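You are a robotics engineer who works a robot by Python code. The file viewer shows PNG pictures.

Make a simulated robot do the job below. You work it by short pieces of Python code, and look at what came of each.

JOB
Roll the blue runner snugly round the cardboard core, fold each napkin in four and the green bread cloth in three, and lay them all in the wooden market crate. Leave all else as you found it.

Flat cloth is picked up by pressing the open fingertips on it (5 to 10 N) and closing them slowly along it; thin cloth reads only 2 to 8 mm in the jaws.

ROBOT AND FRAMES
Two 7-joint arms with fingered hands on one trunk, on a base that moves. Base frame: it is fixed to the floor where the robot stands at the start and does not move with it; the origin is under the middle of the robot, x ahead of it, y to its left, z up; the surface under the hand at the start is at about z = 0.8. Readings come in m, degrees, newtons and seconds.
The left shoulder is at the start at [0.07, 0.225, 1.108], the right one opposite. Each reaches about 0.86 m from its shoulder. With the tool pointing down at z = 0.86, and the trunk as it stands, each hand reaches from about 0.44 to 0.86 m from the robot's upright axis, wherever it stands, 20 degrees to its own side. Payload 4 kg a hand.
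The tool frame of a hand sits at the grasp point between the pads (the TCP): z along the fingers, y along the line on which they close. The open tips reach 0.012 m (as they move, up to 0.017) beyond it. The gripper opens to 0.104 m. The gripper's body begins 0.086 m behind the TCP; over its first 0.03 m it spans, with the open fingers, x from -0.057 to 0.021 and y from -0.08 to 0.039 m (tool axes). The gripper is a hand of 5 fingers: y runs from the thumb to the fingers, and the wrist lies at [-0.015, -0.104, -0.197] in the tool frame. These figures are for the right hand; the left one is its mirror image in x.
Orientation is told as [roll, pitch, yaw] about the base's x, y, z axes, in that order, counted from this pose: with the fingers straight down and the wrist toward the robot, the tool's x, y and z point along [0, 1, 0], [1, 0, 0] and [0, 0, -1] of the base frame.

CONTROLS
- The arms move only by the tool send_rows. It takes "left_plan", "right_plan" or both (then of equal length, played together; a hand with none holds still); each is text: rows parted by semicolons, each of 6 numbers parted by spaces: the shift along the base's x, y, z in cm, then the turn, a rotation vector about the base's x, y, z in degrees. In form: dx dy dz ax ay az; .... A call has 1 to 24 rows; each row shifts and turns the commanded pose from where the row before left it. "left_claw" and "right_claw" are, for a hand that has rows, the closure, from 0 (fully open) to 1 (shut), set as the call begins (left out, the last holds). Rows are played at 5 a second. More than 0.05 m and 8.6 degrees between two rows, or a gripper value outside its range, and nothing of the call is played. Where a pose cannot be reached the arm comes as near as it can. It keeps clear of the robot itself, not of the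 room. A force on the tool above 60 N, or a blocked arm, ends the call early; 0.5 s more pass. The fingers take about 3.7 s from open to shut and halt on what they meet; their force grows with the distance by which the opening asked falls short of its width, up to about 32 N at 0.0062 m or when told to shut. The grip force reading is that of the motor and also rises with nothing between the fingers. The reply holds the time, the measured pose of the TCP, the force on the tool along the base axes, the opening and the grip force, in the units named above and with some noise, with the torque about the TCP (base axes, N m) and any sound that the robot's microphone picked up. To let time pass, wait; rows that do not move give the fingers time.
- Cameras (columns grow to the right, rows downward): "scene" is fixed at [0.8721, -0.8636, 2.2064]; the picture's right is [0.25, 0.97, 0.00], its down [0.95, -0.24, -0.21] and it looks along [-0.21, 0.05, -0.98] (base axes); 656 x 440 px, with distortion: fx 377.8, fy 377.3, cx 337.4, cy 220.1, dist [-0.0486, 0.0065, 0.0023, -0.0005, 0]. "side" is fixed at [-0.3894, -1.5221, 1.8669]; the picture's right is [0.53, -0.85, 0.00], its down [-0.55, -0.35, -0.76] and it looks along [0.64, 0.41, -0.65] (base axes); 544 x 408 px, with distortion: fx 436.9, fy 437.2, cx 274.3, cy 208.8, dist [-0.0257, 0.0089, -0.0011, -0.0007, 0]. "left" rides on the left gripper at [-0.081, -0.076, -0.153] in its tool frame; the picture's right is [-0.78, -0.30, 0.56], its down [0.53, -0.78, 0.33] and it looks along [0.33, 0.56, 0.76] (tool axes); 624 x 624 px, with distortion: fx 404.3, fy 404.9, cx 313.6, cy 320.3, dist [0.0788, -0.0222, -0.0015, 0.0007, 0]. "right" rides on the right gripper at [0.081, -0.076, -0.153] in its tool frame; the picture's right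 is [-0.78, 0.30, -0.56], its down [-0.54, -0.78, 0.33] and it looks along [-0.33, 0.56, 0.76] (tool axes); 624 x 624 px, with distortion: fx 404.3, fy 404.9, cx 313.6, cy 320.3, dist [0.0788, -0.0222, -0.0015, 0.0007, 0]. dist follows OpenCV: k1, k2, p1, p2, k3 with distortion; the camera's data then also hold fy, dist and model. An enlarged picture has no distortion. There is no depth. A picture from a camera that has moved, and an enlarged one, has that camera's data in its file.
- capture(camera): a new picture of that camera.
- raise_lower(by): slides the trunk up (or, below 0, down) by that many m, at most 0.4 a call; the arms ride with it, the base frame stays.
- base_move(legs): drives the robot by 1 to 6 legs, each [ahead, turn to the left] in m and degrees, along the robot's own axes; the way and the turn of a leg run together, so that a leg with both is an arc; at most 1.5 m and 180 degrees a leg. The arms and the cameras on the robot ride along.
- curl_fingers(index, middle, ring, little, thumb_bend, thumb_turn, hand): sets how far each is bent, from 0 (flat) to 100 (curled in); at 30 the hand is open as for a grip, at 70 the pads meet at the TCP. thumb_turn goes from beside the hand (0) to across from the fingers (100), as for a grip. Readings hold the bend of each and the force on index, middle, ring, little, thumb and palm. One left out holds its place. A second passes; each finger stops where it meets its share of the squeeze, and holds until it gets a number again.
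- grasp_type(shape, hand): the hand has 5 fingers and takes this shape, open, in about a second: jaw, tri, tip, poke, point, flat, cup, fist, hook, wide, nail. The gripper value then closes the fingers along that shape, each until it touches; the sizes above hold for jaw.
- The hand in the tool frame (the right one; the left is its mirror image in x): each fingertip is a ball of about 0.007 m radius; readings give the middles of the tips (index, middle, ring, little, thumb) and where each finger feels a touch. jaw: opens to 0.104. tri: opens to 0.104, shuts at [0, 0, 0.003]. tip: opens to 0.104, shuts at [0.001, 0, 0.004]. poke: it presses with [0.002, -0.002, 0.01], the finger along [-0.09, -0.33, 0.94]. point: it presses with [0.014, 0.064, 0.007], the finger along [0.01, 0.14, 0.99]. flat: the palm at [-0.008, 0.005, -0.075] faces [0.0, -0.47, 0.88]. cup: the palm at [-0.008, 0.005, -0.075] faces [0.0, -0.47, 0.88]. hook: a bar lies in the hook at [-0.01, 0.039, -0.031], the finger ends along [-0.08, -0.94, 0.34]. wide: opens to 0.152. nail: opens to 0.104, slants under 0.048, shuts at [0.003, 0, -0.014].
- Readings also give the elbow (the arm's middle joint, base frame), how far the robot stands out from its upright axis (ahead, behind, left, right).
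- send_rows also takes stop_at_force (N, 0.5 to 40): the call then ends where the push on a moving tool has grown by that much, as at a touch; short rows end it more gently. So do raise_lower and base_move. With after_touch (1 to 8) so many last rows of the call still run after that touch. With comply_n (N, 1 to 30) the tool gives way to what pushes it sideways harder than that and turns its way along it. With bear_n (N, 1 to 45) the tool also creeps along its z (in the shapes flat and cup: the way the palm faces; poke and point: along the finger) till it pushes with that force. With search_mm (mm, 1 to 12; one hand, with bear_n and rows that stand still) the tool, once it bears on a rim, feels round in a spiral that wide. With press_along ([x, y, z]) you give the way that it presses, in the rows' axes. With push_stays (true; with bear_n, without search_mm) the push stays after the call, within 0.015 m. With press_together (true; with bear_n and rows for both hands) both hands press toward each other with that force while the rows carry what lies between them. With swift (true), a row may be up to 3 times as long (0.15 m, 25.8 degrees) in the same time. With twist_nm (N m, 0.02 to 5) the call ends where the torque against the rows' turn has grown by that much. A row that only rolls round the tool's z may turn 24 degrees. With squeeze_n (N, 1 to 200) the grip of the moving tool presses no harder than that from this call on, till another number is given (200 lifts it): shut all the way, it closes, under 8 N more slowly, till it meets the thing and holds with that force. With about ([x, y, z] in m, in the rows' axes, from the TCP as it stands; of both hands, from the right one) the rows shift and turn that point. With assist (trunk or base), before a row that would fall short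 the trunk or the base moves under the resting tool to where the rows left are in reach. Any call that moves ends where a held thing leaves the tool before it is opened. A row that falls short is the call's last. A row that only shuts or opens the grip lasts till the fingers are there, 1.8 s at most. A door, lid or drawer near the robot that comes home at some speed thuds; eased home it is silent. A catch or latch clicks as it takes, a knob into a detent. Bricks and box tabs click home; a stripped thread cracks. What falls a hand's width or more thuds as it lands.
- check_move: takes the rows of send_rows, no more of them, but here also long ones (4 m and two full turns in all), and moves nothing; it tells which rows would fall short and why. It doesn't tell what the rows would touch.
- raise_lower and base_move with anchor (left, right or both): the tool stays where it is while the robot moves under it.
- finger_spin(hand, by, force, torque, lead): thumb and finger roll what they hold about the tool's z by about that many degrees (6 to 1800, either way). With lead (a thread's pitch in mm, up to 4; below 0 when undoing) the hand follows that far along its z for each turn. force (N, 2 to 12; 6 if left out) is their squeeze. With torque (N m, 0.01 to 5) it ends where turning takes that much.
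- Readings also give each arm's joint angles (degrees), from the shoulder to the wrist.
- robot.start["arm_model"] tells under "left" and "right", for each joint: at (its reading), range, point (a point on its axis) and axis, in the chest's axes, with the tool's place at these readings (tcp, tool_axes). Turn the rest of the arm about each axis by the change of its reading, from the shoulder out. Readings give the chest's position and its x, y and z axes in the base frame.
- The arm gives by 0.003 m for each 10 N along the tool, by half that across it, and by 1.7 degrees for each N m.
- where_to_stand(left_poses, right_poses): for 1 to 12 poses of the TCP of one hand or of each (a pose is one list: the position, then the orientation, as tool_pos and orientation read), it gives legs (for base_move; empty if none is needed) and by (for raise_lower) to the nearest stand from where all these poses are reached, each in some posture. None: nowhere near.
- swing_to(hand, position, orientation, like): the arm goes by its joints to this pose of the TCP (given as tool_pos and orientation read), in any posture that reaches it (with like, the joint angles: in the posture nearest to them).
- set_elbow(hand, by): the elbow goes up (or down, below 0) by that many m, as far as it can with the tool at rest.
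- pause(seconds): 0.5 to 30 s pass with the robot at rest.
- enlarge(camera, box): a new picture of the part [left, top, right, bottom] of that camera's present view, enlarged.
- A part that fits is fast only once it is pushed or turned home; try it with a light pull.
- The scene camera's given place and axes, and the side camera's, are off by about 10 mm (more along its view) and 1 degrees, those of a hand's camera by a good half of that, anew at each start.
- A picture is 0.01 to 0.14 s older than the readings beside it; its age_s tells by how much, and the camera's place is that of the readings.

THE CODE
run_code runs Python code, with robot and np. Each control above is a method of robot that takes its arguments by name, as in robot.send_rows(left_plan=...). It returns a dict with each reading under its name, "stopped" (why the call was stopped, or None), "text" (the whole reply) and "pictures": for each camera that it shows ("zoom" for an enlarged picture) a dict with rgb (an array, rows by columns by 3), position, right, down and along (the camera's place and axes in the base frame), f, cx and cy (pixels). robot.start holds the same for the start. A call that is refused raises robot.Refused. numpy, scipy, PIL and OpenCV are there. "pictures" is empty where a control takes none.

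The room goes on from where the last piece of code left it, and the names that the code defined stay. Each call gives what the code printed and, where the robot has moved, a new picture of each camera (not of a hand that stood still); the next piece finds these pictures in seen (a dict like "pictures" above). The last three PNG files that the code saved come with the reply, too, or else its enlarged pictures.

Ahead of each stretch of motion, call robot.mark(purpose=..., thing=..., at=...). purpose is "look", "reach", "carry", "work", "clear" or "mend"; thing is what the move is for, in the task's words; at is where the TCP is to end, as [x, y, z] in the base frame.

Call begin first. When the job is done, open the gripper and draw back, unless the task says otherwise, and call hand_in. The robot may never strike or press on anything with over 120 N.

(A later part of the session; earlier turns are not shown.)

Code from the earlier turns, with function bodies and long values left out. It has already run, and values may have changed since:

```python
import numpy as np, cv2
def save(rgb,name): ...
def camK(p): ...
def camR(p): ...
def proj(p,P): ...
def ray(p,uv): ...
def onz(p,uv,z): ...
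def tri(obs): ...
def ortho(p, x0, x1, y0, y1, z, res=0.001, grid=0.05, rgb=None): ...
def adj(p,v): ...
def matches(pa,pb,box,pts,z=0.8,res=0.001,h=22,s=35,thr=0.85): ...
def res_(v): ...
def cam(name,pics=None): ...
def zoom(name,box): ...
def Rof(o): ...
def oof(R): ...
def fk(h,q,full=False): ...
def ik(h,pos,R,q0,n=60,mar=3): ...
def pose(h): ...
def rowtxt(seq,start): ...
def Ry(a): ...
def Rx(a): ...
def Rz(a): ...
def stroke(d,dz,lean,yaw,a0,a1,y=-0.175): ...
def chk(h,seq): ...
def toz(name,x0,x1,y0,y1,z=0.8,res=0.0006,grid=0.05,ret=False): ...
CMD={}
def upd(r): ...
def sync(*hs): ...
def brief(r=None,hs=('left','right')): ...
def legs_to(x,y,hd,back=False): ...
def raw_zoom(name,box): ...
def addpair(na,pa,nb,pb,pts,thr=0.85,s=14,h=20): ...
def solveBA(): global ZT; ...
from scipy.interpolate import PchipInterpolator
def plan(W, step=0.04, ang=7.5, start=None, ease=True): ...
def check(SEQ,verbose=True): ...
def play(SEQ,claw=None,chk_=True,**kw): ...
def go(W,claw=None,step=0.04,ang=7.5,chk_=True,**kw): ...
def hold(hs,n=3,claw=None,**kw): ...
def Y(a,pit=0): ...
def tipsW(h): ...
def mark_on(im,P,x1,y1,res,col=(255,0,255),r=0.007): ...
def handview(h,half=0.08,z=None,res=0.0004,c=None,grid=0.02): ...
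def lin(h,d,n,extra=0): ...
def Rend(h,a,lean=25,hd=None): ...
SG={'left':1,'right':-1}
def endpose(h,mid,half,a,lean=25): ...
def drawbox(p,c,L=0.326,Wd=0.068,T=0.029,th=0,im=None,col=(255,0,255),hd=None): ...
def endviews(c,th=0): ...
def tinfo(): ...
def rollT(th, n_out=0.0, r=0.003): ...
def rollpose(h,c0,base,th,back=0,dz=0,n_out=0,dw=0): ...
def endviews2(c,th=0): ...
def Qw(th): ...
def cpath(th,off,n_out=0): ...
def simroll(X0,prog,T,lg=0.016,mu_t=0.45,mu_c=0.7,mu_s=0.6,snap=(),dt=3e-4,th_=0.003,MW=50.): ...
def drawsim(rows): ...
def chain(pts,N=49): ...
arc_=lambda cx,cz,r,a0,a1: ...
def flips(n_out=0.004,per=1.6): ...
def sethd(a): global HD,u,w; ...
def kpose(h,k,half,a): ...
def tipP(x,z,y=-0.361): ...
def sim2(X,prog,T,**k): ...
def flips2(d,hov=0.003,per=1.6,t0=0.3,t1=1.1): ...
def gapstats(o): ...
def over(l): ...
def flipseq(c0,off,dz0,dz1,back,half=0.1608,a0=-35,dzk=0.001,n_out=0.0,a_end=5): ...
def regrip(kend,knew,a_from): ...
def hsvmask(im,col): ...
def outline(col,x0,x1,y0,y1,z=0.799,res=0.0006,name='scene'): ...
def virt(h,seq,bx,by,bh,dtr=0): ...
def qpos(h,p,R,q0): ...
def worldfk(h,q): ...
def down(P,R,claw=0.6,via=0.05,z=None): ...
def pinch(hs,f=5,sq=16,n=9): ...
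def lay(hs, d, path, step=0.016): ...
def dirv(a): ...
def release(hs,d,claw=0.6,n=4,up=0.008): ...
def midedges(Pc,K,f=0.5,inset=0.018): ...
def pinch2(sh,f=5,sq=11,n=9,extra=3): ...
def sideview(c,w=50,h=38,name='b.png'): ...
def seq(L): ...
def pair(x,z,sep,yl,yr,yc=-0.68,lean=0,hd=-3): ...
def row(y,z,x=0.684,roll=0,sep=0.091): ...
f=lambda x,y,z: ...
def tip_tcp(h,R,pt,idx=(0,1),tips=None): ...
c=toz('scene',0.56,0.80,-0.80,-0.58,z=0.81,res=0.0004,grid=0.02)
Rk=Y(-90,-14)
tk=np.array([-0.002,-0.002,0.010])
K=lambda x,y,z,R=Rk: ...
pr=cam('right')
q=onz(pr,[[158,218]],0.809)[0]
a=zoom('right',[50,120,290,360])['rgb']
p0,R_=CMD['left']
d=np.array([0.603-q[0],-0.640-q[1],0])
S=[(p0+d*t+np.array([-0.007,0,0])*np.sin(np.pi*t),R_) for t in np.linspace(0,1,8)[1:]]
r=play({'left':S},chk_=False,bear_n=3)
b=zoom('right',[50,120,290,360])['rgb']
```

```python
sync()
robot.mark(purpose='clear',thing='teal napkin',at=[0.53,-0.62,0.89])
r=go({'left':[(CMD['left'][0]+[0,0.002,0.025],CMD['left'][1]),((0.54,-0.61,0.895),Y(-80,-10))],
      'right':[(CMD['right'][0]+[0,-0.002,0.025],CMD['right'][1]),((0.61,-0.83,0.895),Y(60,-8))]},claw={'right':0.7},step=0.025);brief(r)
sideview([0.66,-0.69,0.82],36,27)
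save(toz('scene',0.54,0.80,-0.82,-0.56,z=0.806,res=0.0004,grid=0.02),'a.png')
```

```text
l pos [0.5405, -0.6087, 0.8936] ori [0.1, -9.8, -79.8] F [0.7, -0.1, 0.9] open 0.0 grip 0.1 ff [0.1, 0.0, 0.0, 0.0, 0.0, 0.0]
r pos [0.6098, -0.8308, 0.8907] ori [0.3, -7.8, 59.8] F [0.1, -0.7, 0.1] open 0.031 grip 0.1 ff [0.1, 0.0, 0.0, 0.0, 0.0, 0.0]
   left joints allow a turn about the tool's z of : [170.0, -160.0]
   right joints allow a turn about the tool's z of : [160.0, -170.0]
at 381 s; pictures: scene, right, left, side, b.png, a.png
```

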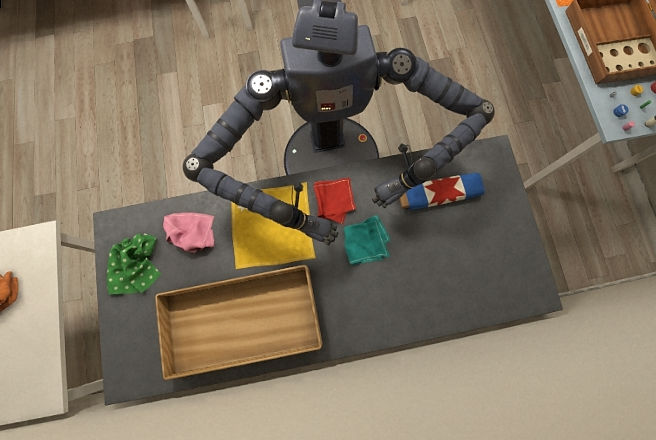

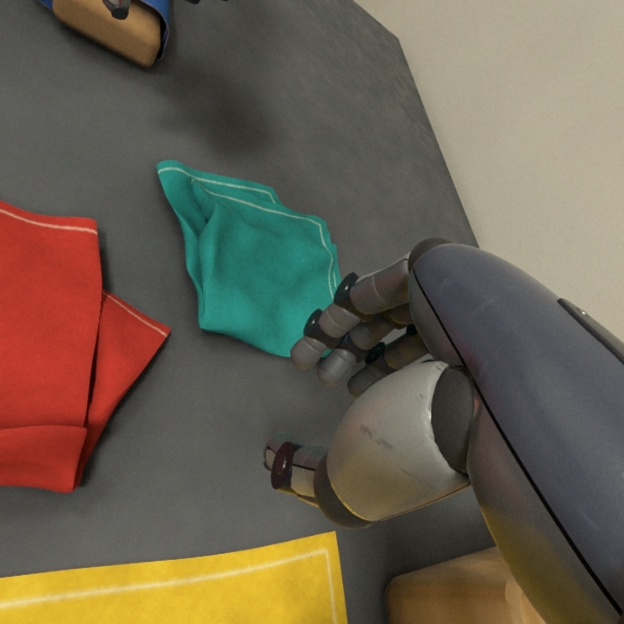

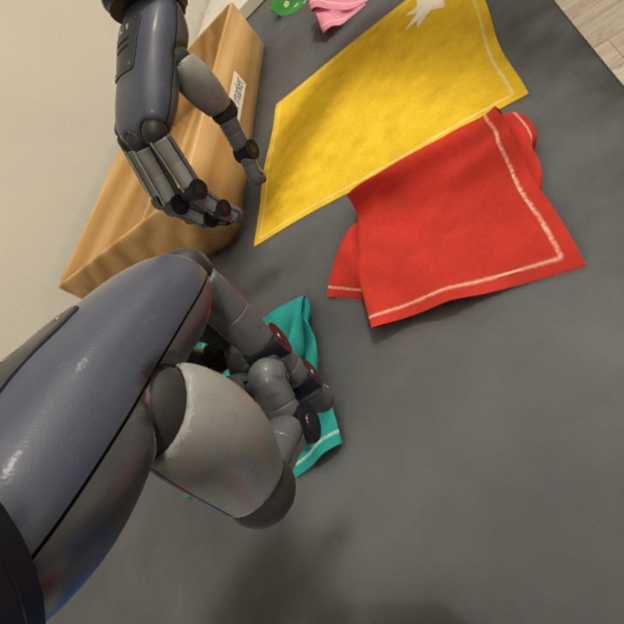

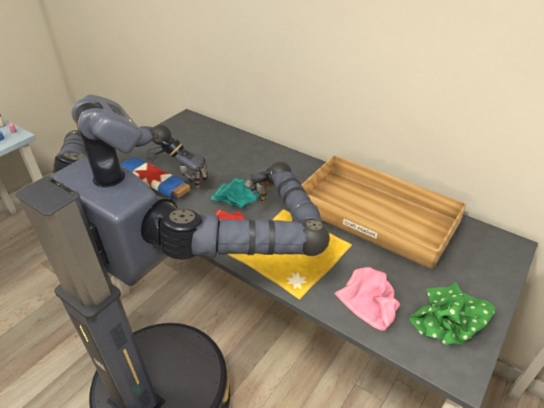

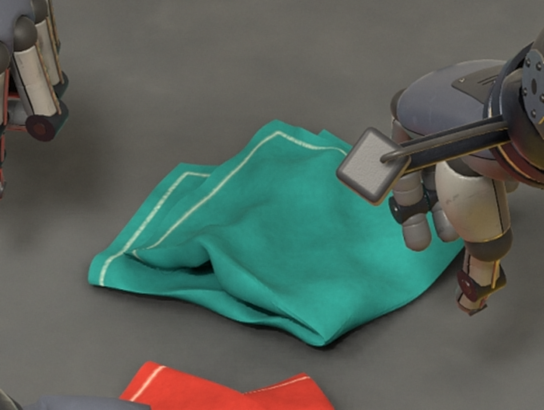

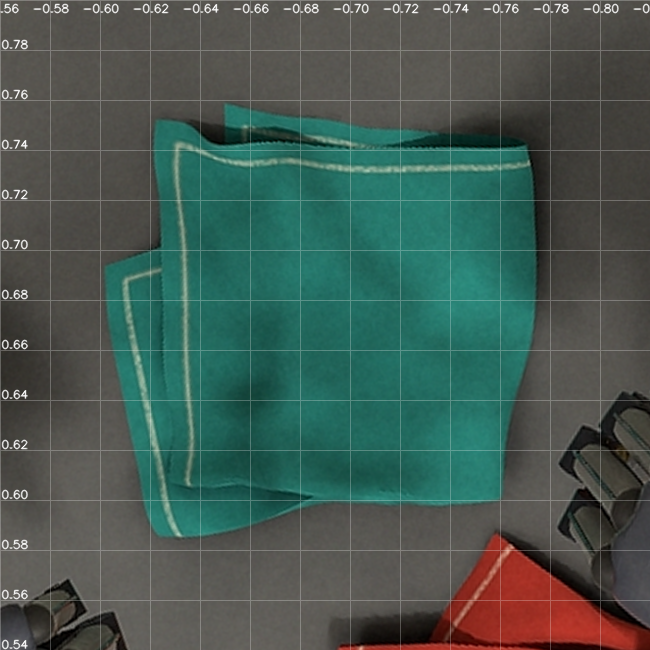

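```python
Rp=Y(45,-3);Rk=Y(-90,-20)
K=lambda x,y,z,R=None:(np.array([x,y,z])-(Rk if R is None else R)@tk,(Rk if R is None else R))
robot.mark(purpose='mend',thing='teal napkin',at=[0.728,-0.61,0.812])
go({'right':[((0.69,-0.75,0.88),Y(50,-5)),((0.738,-0.70,0.845),Rp),((0.738,-0.70,0.82),Rp)],
    'left':[K(0.63,-0.605,0.87),K(0.684,-0.611,0.835),K(0.684,-0.611,0.806)]},claw={'right':0.88},step=0.022,ang=4)
r=hold(['left','right'],4,bear_n=4);brief(r);sync()
S={'left':lin('left',(0.043,-0.001,0),7),'right':lin('right',(0,0,0),7)}
r=play(S,chk_=True,bear_n=4);brief(r);sync()
sideview([0.66,-0.69,0.82],36,27)
save(toz('scene',0.54,0.80,-0.82,-0.56,z=0.806,res=0.0004,grid=0.02),'a.png')
```

```text
l pos [0.6867, -0.6085, 0.8102] ori [-0.1, -20.1, -90.0] F [-0.3, 1.0, 4.3] open 0.0 grip 0.0 ff [0.2, 0.0, 0.0, 0.0, 0.1, 0.1]
r pos [0.7377, -0.701, 0.8139] ori [0.0, -2.5, 45.2] F [-0.2, -0.9, 4.1] open 0.0125 grip 0.0 ff [0.0, 0.0, 0.0, 0.0, 0.0, 0.1]
   left_mean force : [-0.35, 0.52, 1.54]
   right_mean force : [0.02, -0.74, 2.71]
   left joints allow a turn about the tool's z of : [100.0, -40.0]
   right joints allow a turn about the tool's z of : [120.0, -60.0]
l pos [0.7288, -0.6092, 0.8106] ori [-0.2, -20.0, -90.0] F [-0.6, 0.8, 3.2] open 0.0 grip 0.0 ff [0.1, 0.0, 0.0, 0.0, 0.0, 0.1]
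r pos [0.7377, -0.7009, 0.814] ori [0.0, -2.5, 45.2] F [0.5, -0.8, 4.2] open 0.0129 grip 0.0 ff [0.0, 0.0, 0.0, 0.0, 0.0, 0.0]
   left joints allow a turn about the tool's z of : [30.0, -50.0]
   right joints allow a turn about the tool's z of : [120.0, -60.0]
at 388 s; pictures: scene, right, left, side, b.png, a.png
```

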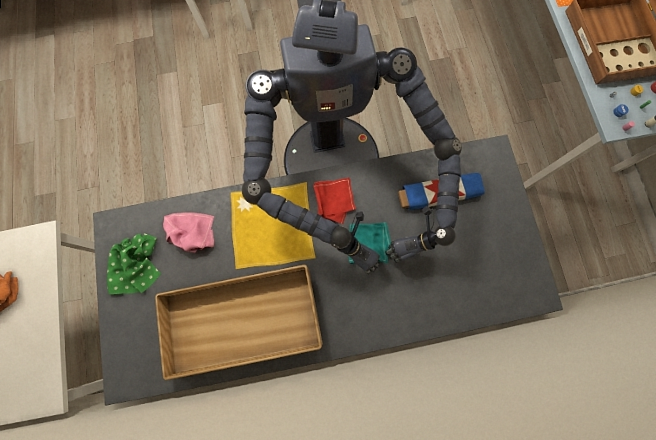

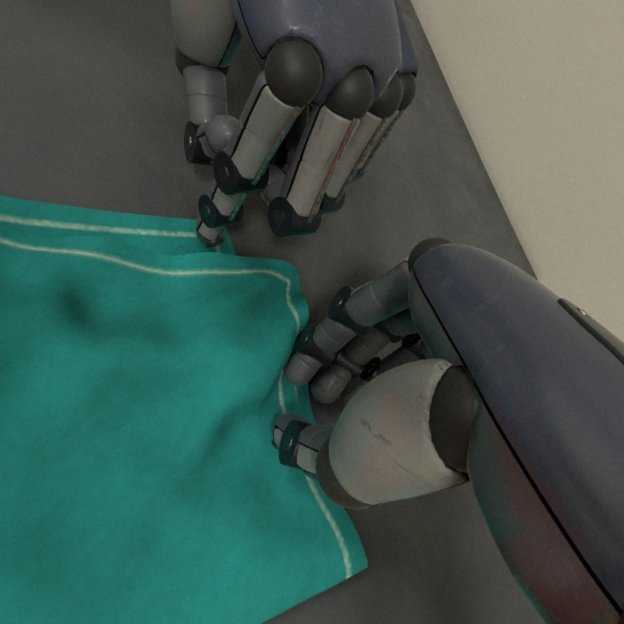

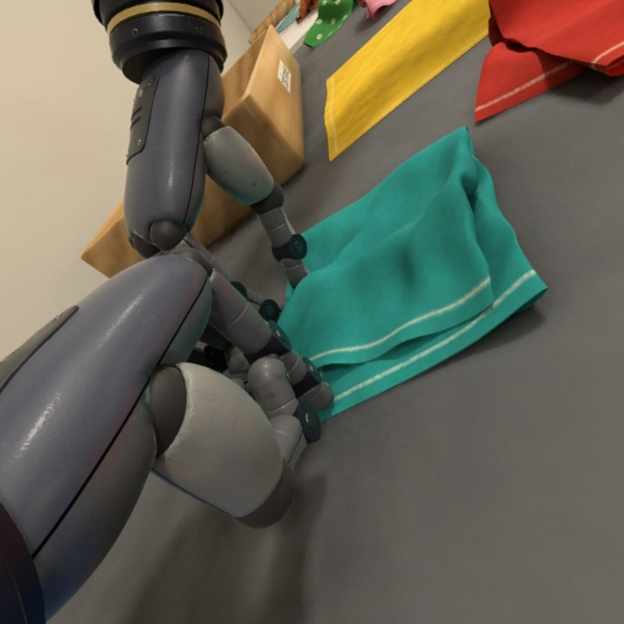

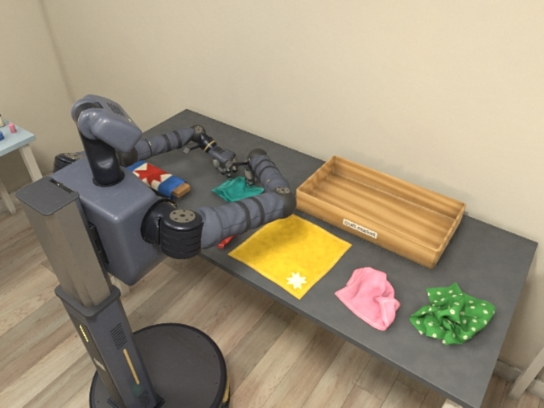

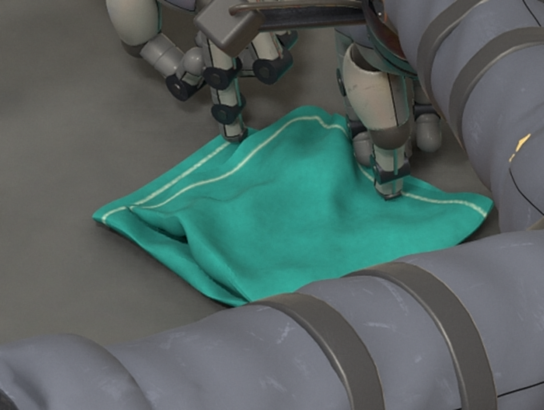

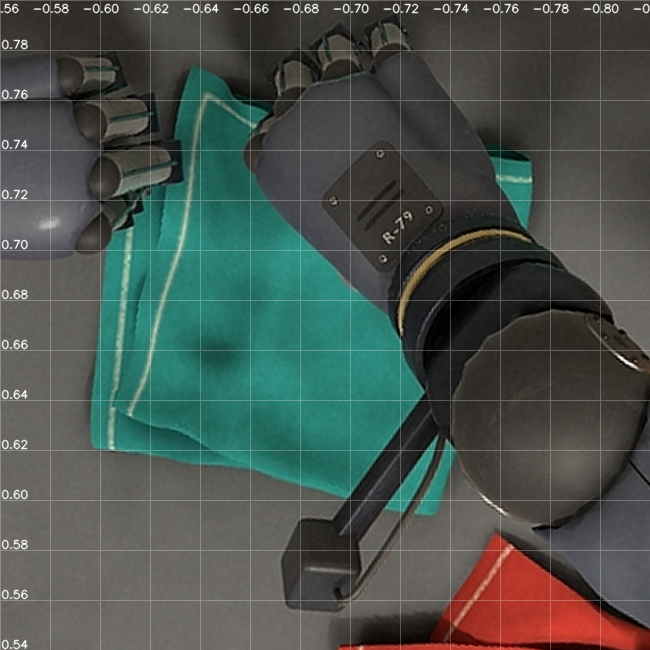

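```python
save(zoom('left',[460,0,624,135])['rgb'],'a.png')
print(cam('left')['position'])
```

```text
[ 0.64386724 -0.48351924  0.9292451 ]
at 388 s; pictures: a.png
```

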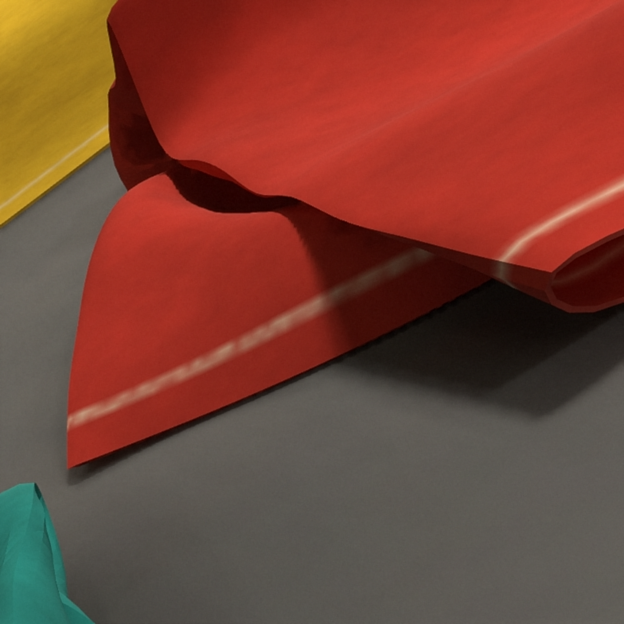

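```python
Rp=Y(65,-3);Rk=Y(-103,-18)
robot.mark(purpose='mend',thing='red napkin',at=[0.573,-0.757,0.812])
W={'right':[(CMD['right'][0]+[0,-0.003,0.03],CMD['right'][1]),((0.60,-0.78,0.90),Y(55,-3)),((0.44,-0.72,0.88),Rp),((0.426,-0.703,0.845),Rp),((0.426,-0.703,0.822),Rp)],
   'left':[(CMD['left'][0]+[0,0.003,0.03],CMD['left'][1]),K(0.70,-0.60,0.87,Y(-94,-20)),K(0.60,-0.70,0.875),K(0.574,-0.757,0.84),K(0.574,-0.757,0.806)]}
r=go(W,step=0.03,ang=5);brief(r)
a=handview('right',0.06,z=0.803);b=toz('scene',0.52,0.64,-0.82,-0.70,z=0.802,res=0.0004,grid=0.02)
save(np.hstack([a[:298],b[:298]]),'a.png');sideview([0.50,-0.75,0.82],40,30)
```

```text
l pos [0.577, -0.7563, 0.8137] ori [0.2, -17.7, -103.0] F [-0.1, 0.7, -0.6] open 0.0 grip 0.1 ff [0.0, 0.1, 0.0, 0.0, 0.0, 0.1]
r pos [0.4264, -0.703, 0.8196] ori [0.3, -3.2, 64.8] F [0.3, 0.0, -0.5] open 0.0125 grip 0.1 ff [0.0, 0.0, 0.0, 0.0, 0.0, 0.0]
   left joints allow a turn about the tool's z of : [130.0, -200.0]
   right joints allow a turn about the tool's z of : [70.0, -220.0]
at 392 s; pictures: scene, right, left, side, a.png, b.png
```

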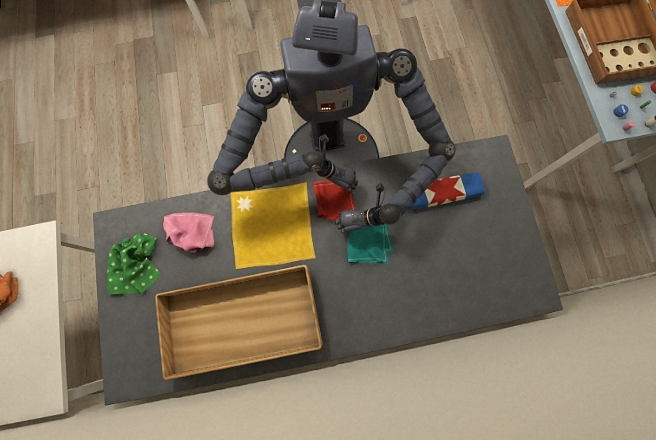

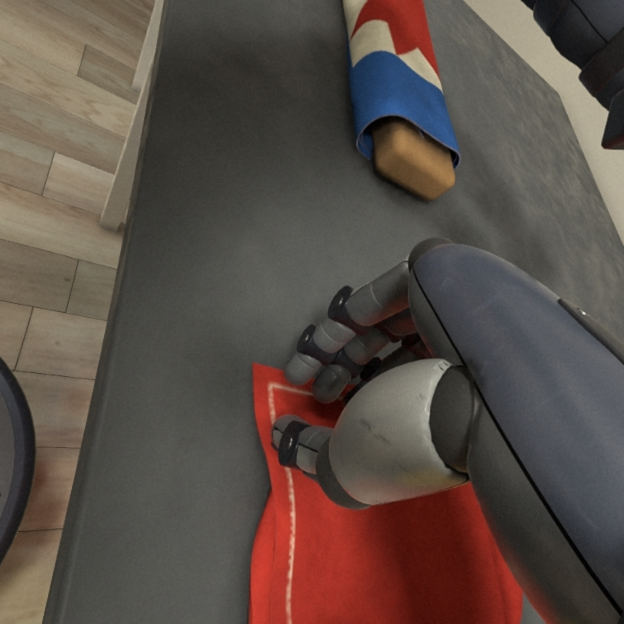

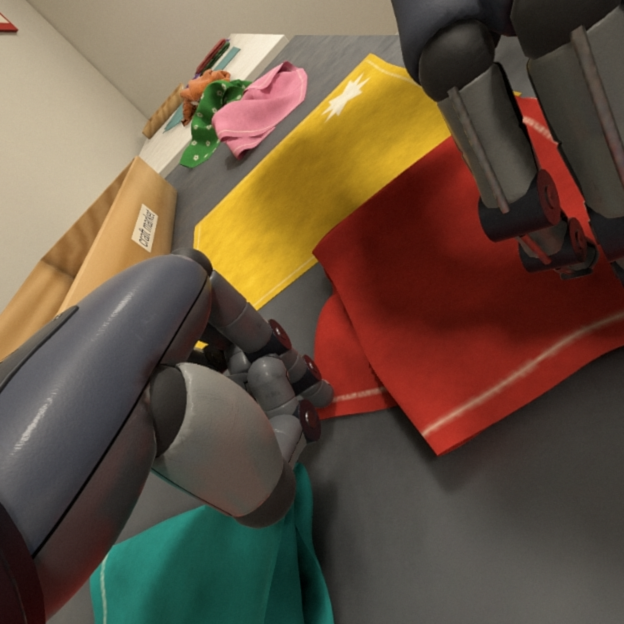

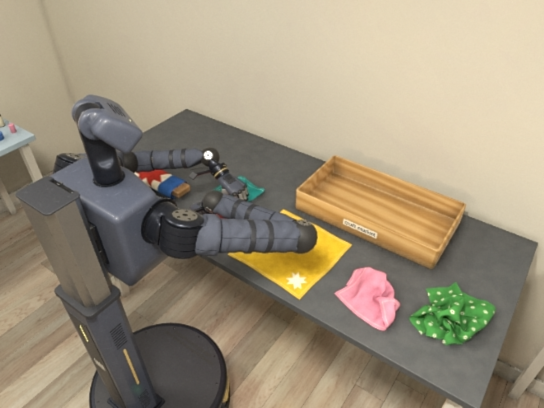

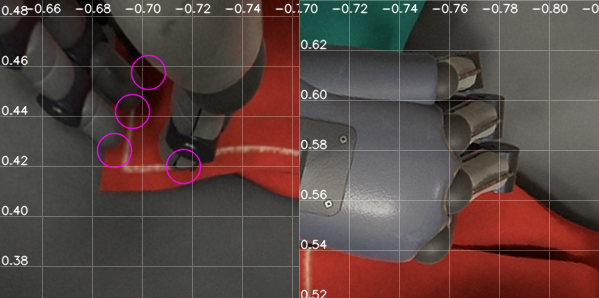

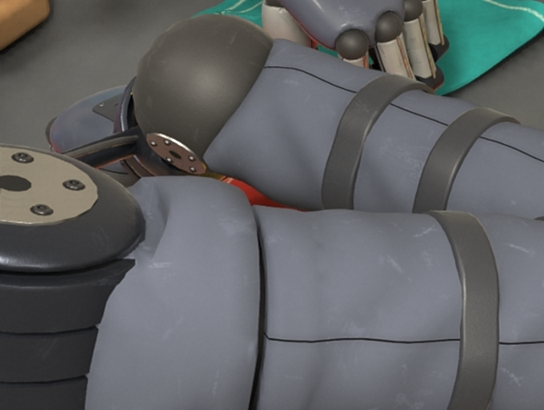

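```python
sync()
hold(['left','right'],4,bear_n=4);sync()
p0,R_=CMD['left']
pts=PchipInterpolator([0,0.45,0.8,1],np.array([[0,0,0],[-0.013,0.033,0],[-0.026,0.058,0],[-0.034,0.068,0]]))(np.linspace(0,1,11)[1:])
robot.mark(purpose='mend',thing='red napkin',at=(p0+pts[-1]).tolist())
r=play({'left':[(p0+d,R_) for d in pts],'right':lin('right',(0,0,0),10)},bear_n=4);brief(r);sync()
save(toz('scene',0.36,0.62,-0.88,-0.62,z=0.806,res=0.0004,grid=0.02),'a.png')
```

```text
l pos [0.544, -0.6892, 0.8106] ori [0.5, -17.9, -103.0] F [2.5, -0.2, 5.8] open 0.0 grip 0.1 ff [0.0, 0.1, 0.1, 0.0, 0.1, 0.0]
r pos [0.4262, -0.7028, 0.8139] ori [0.2, -3.2, 64.9] F [0.1, -1.2, 3.4] open 0.0129 grip 0.0 ff [0.0, 0.0, 0.0, 0.1, 0.0, 0.0]
   left joints allow a turn about the tool's z of : [140.0, -190.0]
   right joints allow a turn about the tool's z of : [70.0, -220.0]
at 396 s; pictures: scene, right, left, side, a.png
```

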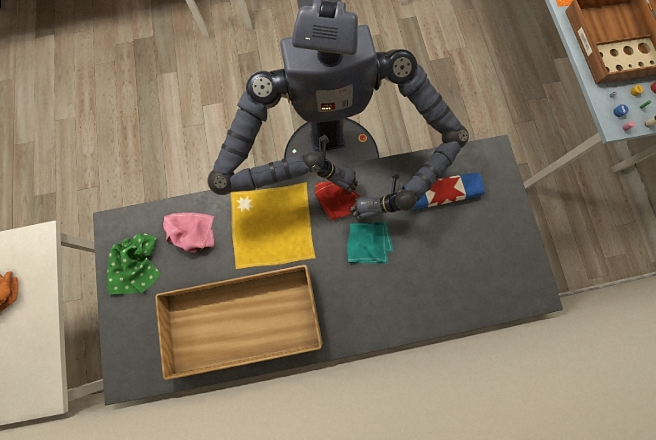

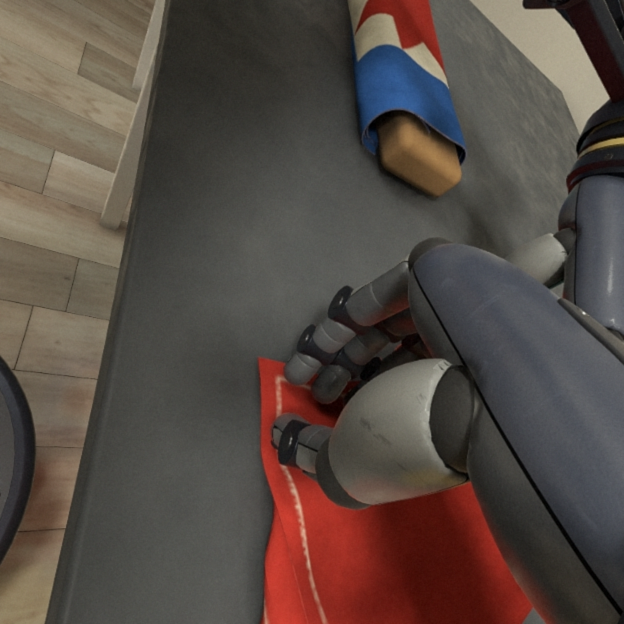

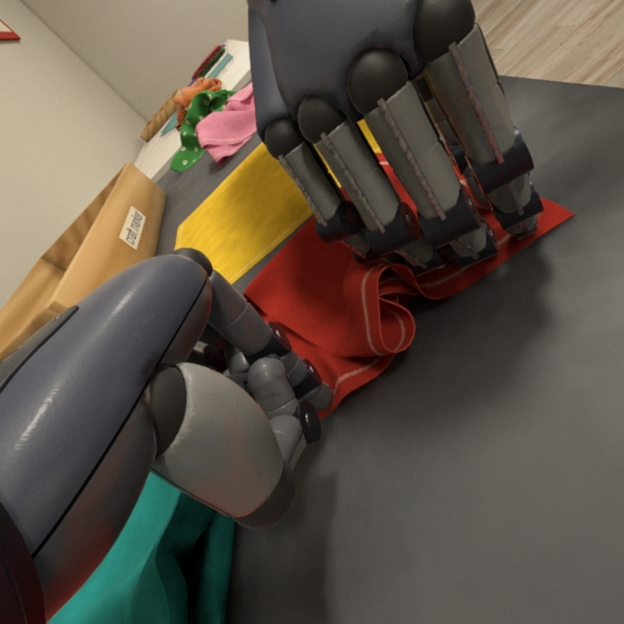

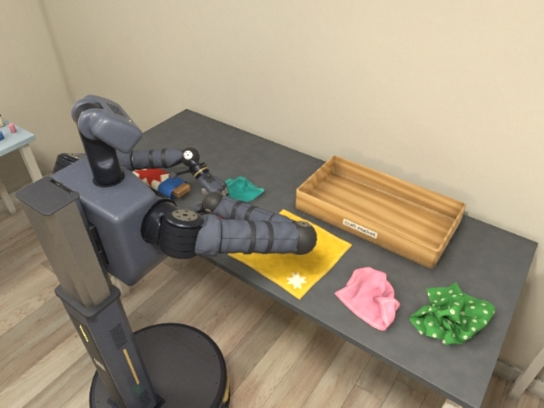

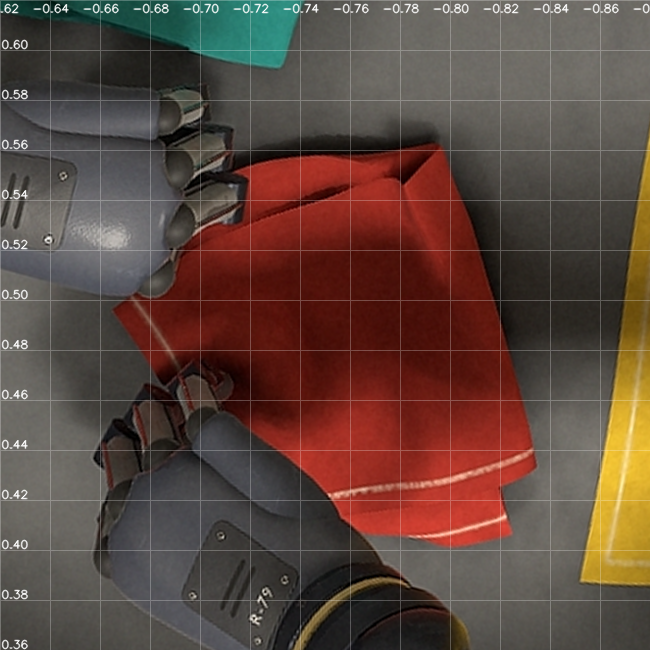

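```python
robot.mark(purpose='mend',thing='red napkin',at=[0.39,-0.71,0.814])
r=play({'right':lin('right',(-0.038,-0.006,0),7),'left':lin('left',(0,0,0),7)},bear_n=4);brief(r);sync()
save(toz('scene',0.33,0.62,-0.88,-0.62,z=0.806,res=0.0004,grid=0.02),'a.png')
p=cam('side');save(zoom('side',[230,230,420,370])['rgb'],'b.png')
```

```text
l pos [0.5438, -0.6885, 0.8107] ori [0.3, -17.9, -103.0] F [0.1, -0.3, 3.3] open 0.0 grip 0.0 ff [0.1, 0.0, 0.1, 0.0, 0.0, 0.1]
r pos [0.3886, -0.709, 0.8136] ori [0.1, -3.3, 64.9] F [1.0, 0.3, 5.0] open 0.0135 grip 0.0 ff [0.0, 0.1, 0.0, 0.0, 0.0, 0.0]
   left joints allow a turn about the tool's z of : [140.0, -190.0]
   right joints allow a turn about the tool's z of : [10.0, -240.0]
at 397 s; pictures: scene, right, side, a.png, b.png
```

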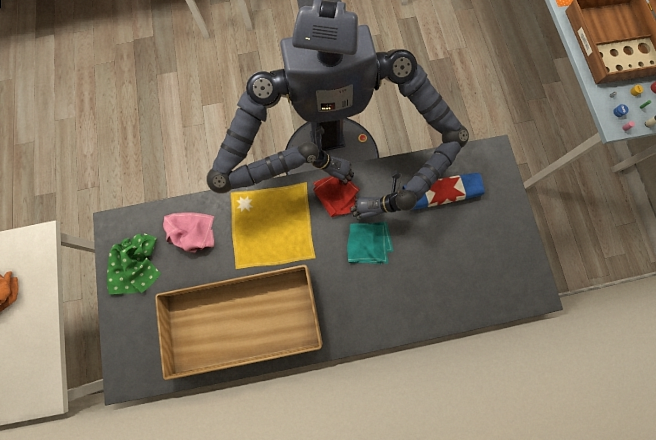

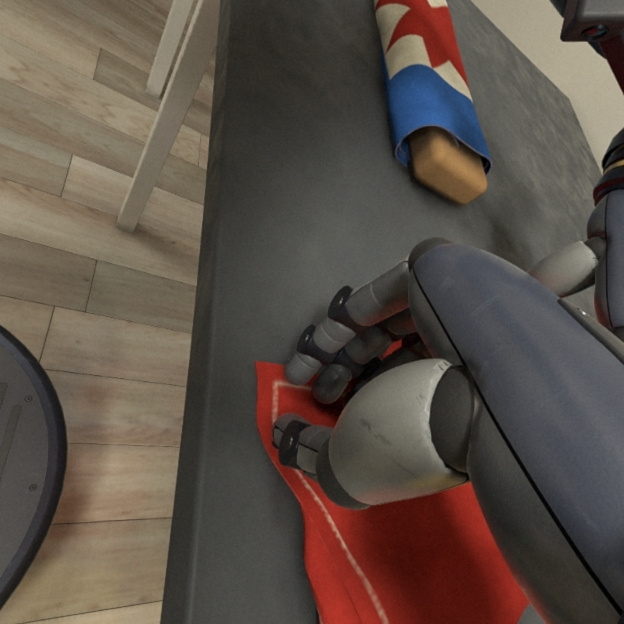

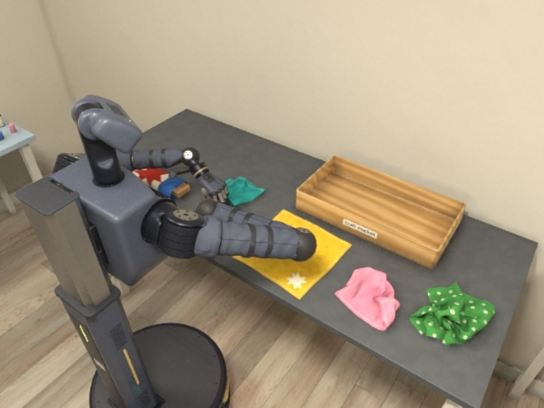

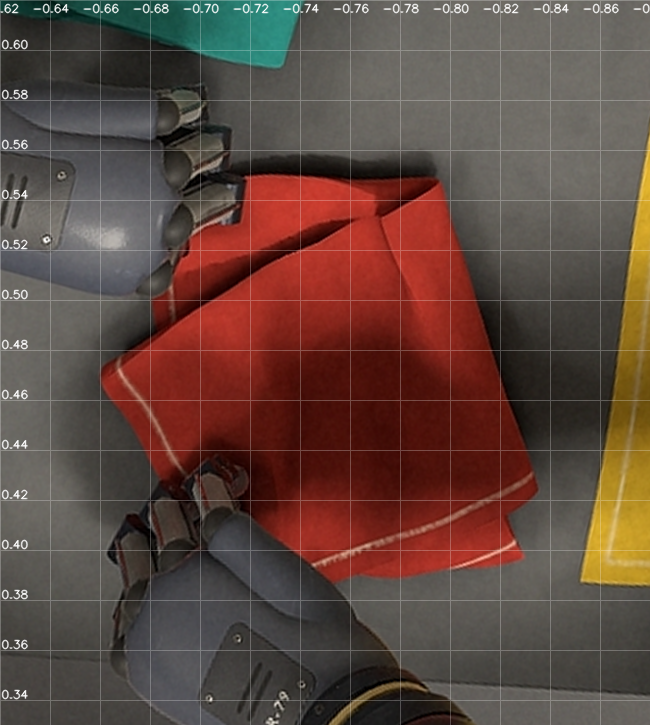

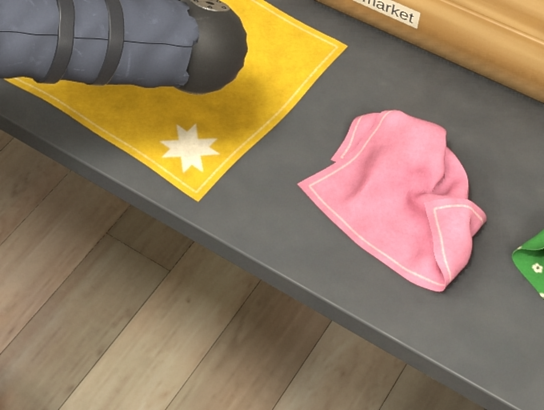

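```python
Rp=Y(90,-4);Rk=Y(-92,-22)
robot.mark(purpose='mend',thing='red napkin',at=[0.533,-0.665,0.812])
W={'right':[(CMD['right'][0]+[0,-0.003,0.03],CMD['right'][1]),((0.44,-0.765,0.875),Y(76,-3)),((0.535,-0.758,0.865),Rp),((0.546,-0.755,0.84),Rp),((0.546,-0.755,0.82),Rp)],
   'left':[(CMD['left'][0]+[0.003,0.003,0.03],CMD['left'][1]),K(0.53,-0.65,0.855,Y(-98,-20)),K(0.485,-0.655,0.85),K(0.471,-0.671,0.835),K(0.471,-0.672,0.807)]}
r=go(W,claw={'right':0.84},step=0.022,ang=5)
hold(['left','right'],4,bear_n=4);sync();brief()
a=cam('left')['rgb']
p0,R_=CMD['left']
pts=PchipInterpolator([0,0.5,1],np.array([[0,0,0],[0.031,0.007,0],[0.062,0.007,0]]))(np.linspace(0,1,11)[1:])
r=play({'left':[(p0+d,R_) for d in pts],'right':lin('right',(0,0,0),10)},bear_n=4);brief(r);sync()
save(toz('scene',0.33,0.62,-0.88,-0.62,z=0.806,res=0.0004,grid=0.02),'a.png');save(a,'b.png')
```

```text
l pos [0.4729, -0.6698, 0.8108] ori [-0.2, -21.9, -92.1] F [1.2, 0.7, 4.3] open 0.0 grip 0.0 ff [0.1, 0.0, 0.1, 0.0, 0.0, 0.0]
r pos [0.5458, -0.7542, 0.8139] ori [-0.1, -3.7, 89.9] F [-0.3, -2.6, 2.9] open 0.0165 grip 0.0 ff [0.0, 0.1, 0.0, 0.1, 0.1, 0.1]
l pos [0.5343, -0.6633, 0.811] ori [-0.2, -21.8, -92.1] F [-0.1, 1.4, 2.5] open 0.0 grip 0.1 ff [0.0, 0.0, 0.0, 0.0, 0.0, 0.0]
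r pos [0.546, -0.7542, 0.8142] ori [-0.1, -3.6, 89.9] F [0.3, -2.1, 4.9] open 0.0155 grip 0.1 ff [0.0, 0.1, 0.0, 0.0, 0.0, 0.0]
   left joints allow a turn about the tool's z of : [160.0, -130.0]
   right joints allow a turn about the tool's z of : [180.0, -150.0]
at 404 s; pictures: scene, right, left, side, a.png, b.png
```

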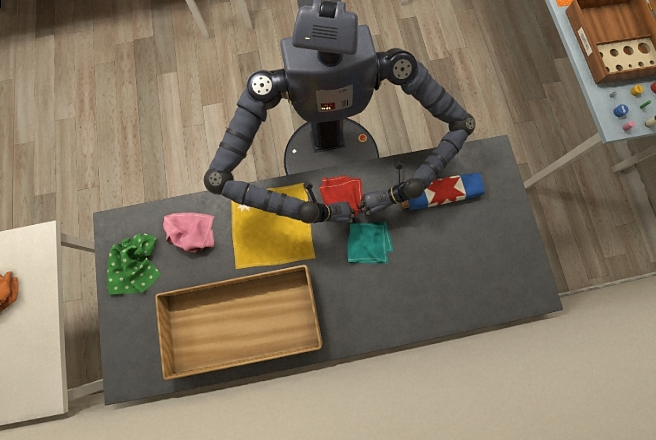

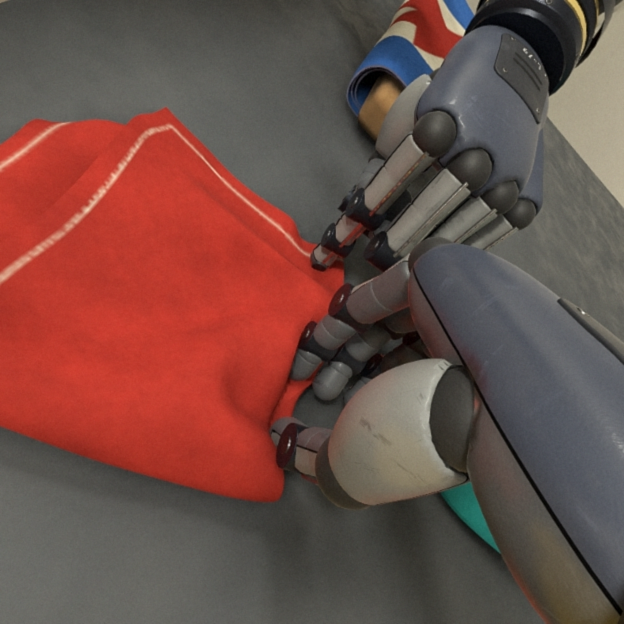

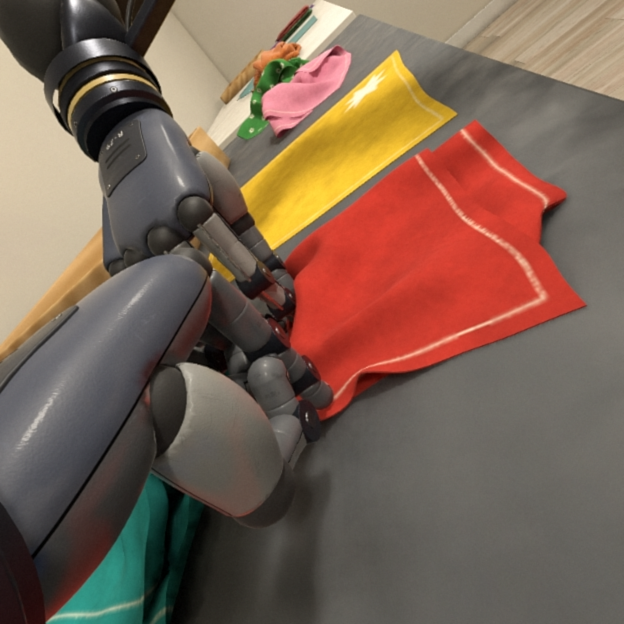

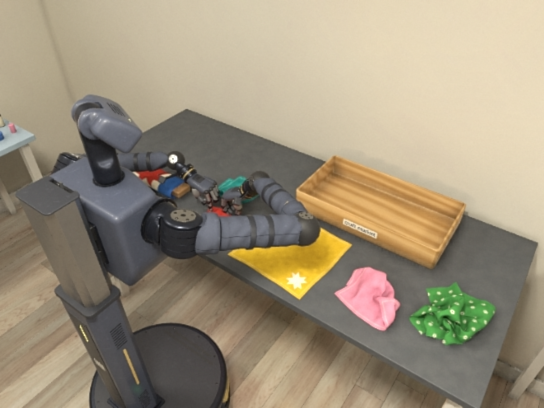

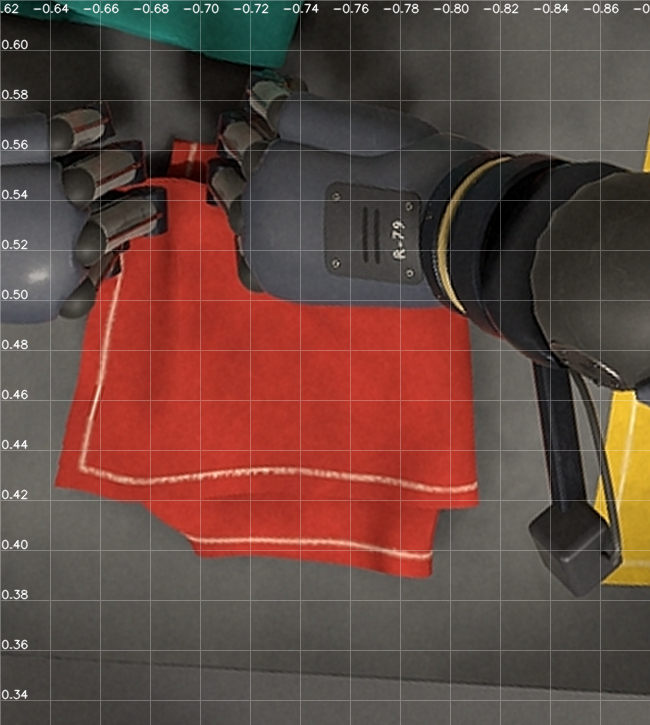

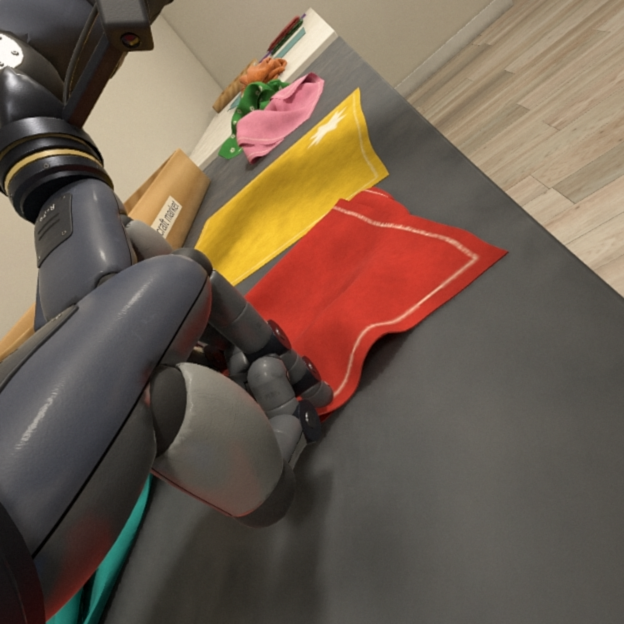

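```python
im=toz('scene',0.26,0.42,-1.75,-0.85,z=0.799,res=0.0006,grid=0.02);save(im,'a.png')
im=toz('side',0.26,0.42,-1.75,-0.85,z=0.799,res=0.0006,grid=0.02);save(im,'b.png')
sync()
for bx in (-0.10,-0.15,-0.20):
  for yaw in (0,20,35):
    out=[]
    for h in SG:
        s=SG[h];y=-1.02+s*0.13;yw=-3-s*yaw
        out.append(virt(h,[((0.40,y,0.86),Y(yw,-25)),((0.35,y,0.785),Y(yw,-40)),((0.305,y,0.785),Y(yw,-40)),((0.33,y,0.81),Y(yw,-40)),((0.45,y,0.95),Y(yw,-15)),((0.59,y,0.83),Y(yw,10))],bx,-1.0,-3))
    print(bx,yaw,out)
```

```text
-0.1 0 ['ok', 'ok']
-0.1 20 ['ok', 'ok']
-0.1 35 ['ok', 'ok']
-0.15 0 ['ok', 'ok']
-0.15 20 ['ok', 'ok']
-0.15 35 ['ok', 'ok']
-0.2 0 ['row 6 (row 6: the arm is stretched; short by 0.009 m and 1.0 degrees; no clear p', 'row 6 (row 6: the arm is stretched; short by 0.022 m and 3.0 degrees; no clear p']
-0.2 20 ['row 6 (row 6: the arm is stretched; short by 0.016 m and 2.0 degrees; no clear p', 'row 6 (row 6: the arm is stretched; short by 0.027 m and 4.0 degrees; no clear p']
-0.2 35 ['row 6 (row 6: the arm is stretched; short by 0.024 m and 3.0 degrees; no clear p', 'row 6 (row 6: the arm is stretched; short by 0.036 m and 5.0 degrees; no clear p']
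at 404 s; pictures: scene, side, a.png, b.png
```

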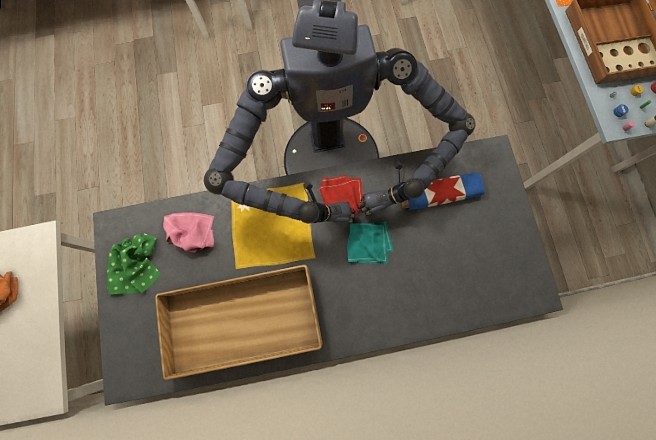

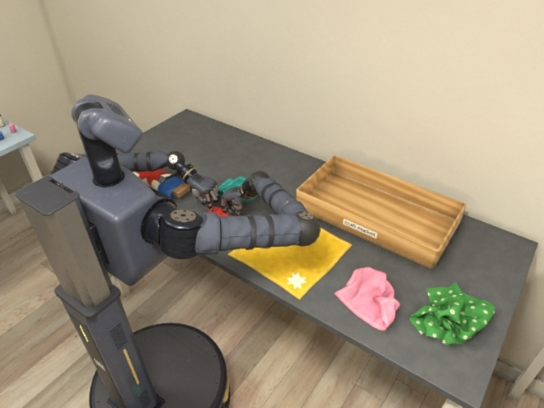

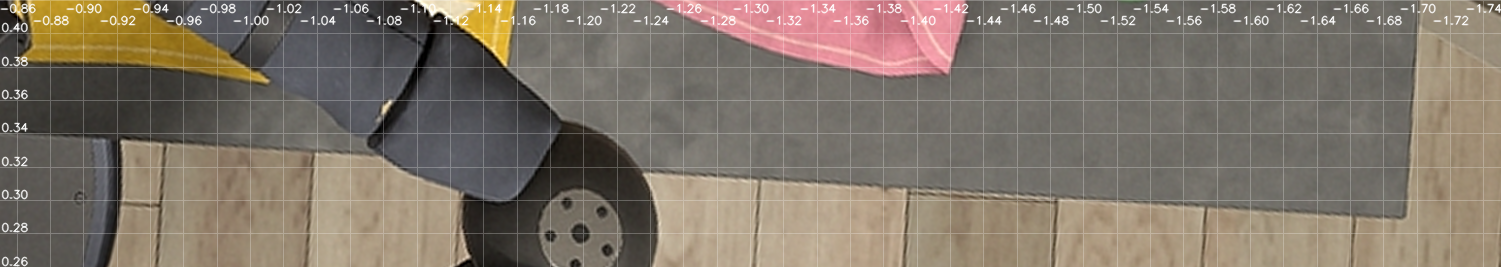

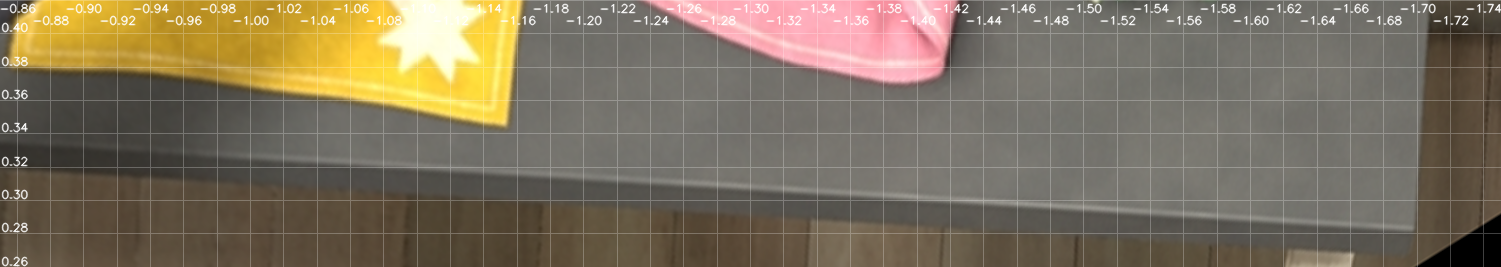

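```python
xe=lambda y:0.340+0.0602*(y+0.86)
HD=-3.45
for bx in (0.0,-0.04,-0.07):
  for yaw in (10,25,40):
    out=[]
    for h in SG:
        s=SG[h];y=-1.02+s*(0.13 if yaw<30 else 0.056);yw=HD-s*yaw
        out.append(virt(h,[((0.40,y,0.86),Y(yw,-25)),((0.35,y,0.785),Y(yw,-40)),((0.295,y,0.785),Y(yw,-40)),((0.33,y,0.81),Y(yw,-40)),((0.45,y,0.95),Y(yw,-15)),((0.59,y,0.83),Y(yw,10))],bx,-0.99,HD)[:50])
    print(bx,yaw,out)
robot.mark(purpose='clear',thing='red napkin',at=[0.57,-0.56,0.92])
r=go({'left':[(CMD['left'][0]+[0,0.003,0.03],CMD['left'][1]),((0.57,-0.575,0.92),Y(-25,-25))],
      'right':[(CMD['right'][0]+[0.003,-0.003,0.03],CMD['right'][1]),((0.555,-0.85,0.92),Y(19,-25))]},claw={'right':0.3},step=0.03)
upd(robot.grasp_type(shape='jaw',hand='left'));sync()
save(toz('scene',0.33,0.82,-0.90,-0.54,z=0.806,res=0.0005,grid=0.02),'a.png')
```

```text
0.0 10 ['row 1, 2, 3, 4, 5 (row 1: joint 4 at its end (1 is', 'row 1, 2, 3, 4, 5 (row 1: joint 4 at its end (1 is']
0.0 25 ['row 1, 2, 3, 4, 5 (row 1: joint 4 at its end (1 is', 'row 1, 2, 5, 6 (row 1: joint 4 at its end (1 is at']
0.0 40 ['row 5, 6 (row 5: joint 4 at its end (1 is at the s', 'row 5 (row 5: joint 4 at its end (1 is at the shou']
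-0.04 10 ['row 1, 5, 6 (row 1: joint 4 at its end (1 is at th', 'row 5 (row 5: joint 4 at its end (1 is at the shou']
-0.04 25 ['row 5, 6 (row 5: joint 4 at its end (1 is at the s', 'row 5 (row 5: joint 4 at its end (1 is at the shou']
-0.04 40 ['ok', 'ok']
-0.07 10 ['ok', 'ok']
-0.07 25 ['ok', 'ok']
-0.07 40 ['ok', 'ok']
at 408 s; pictures: scene, right, left, side, a.png
```

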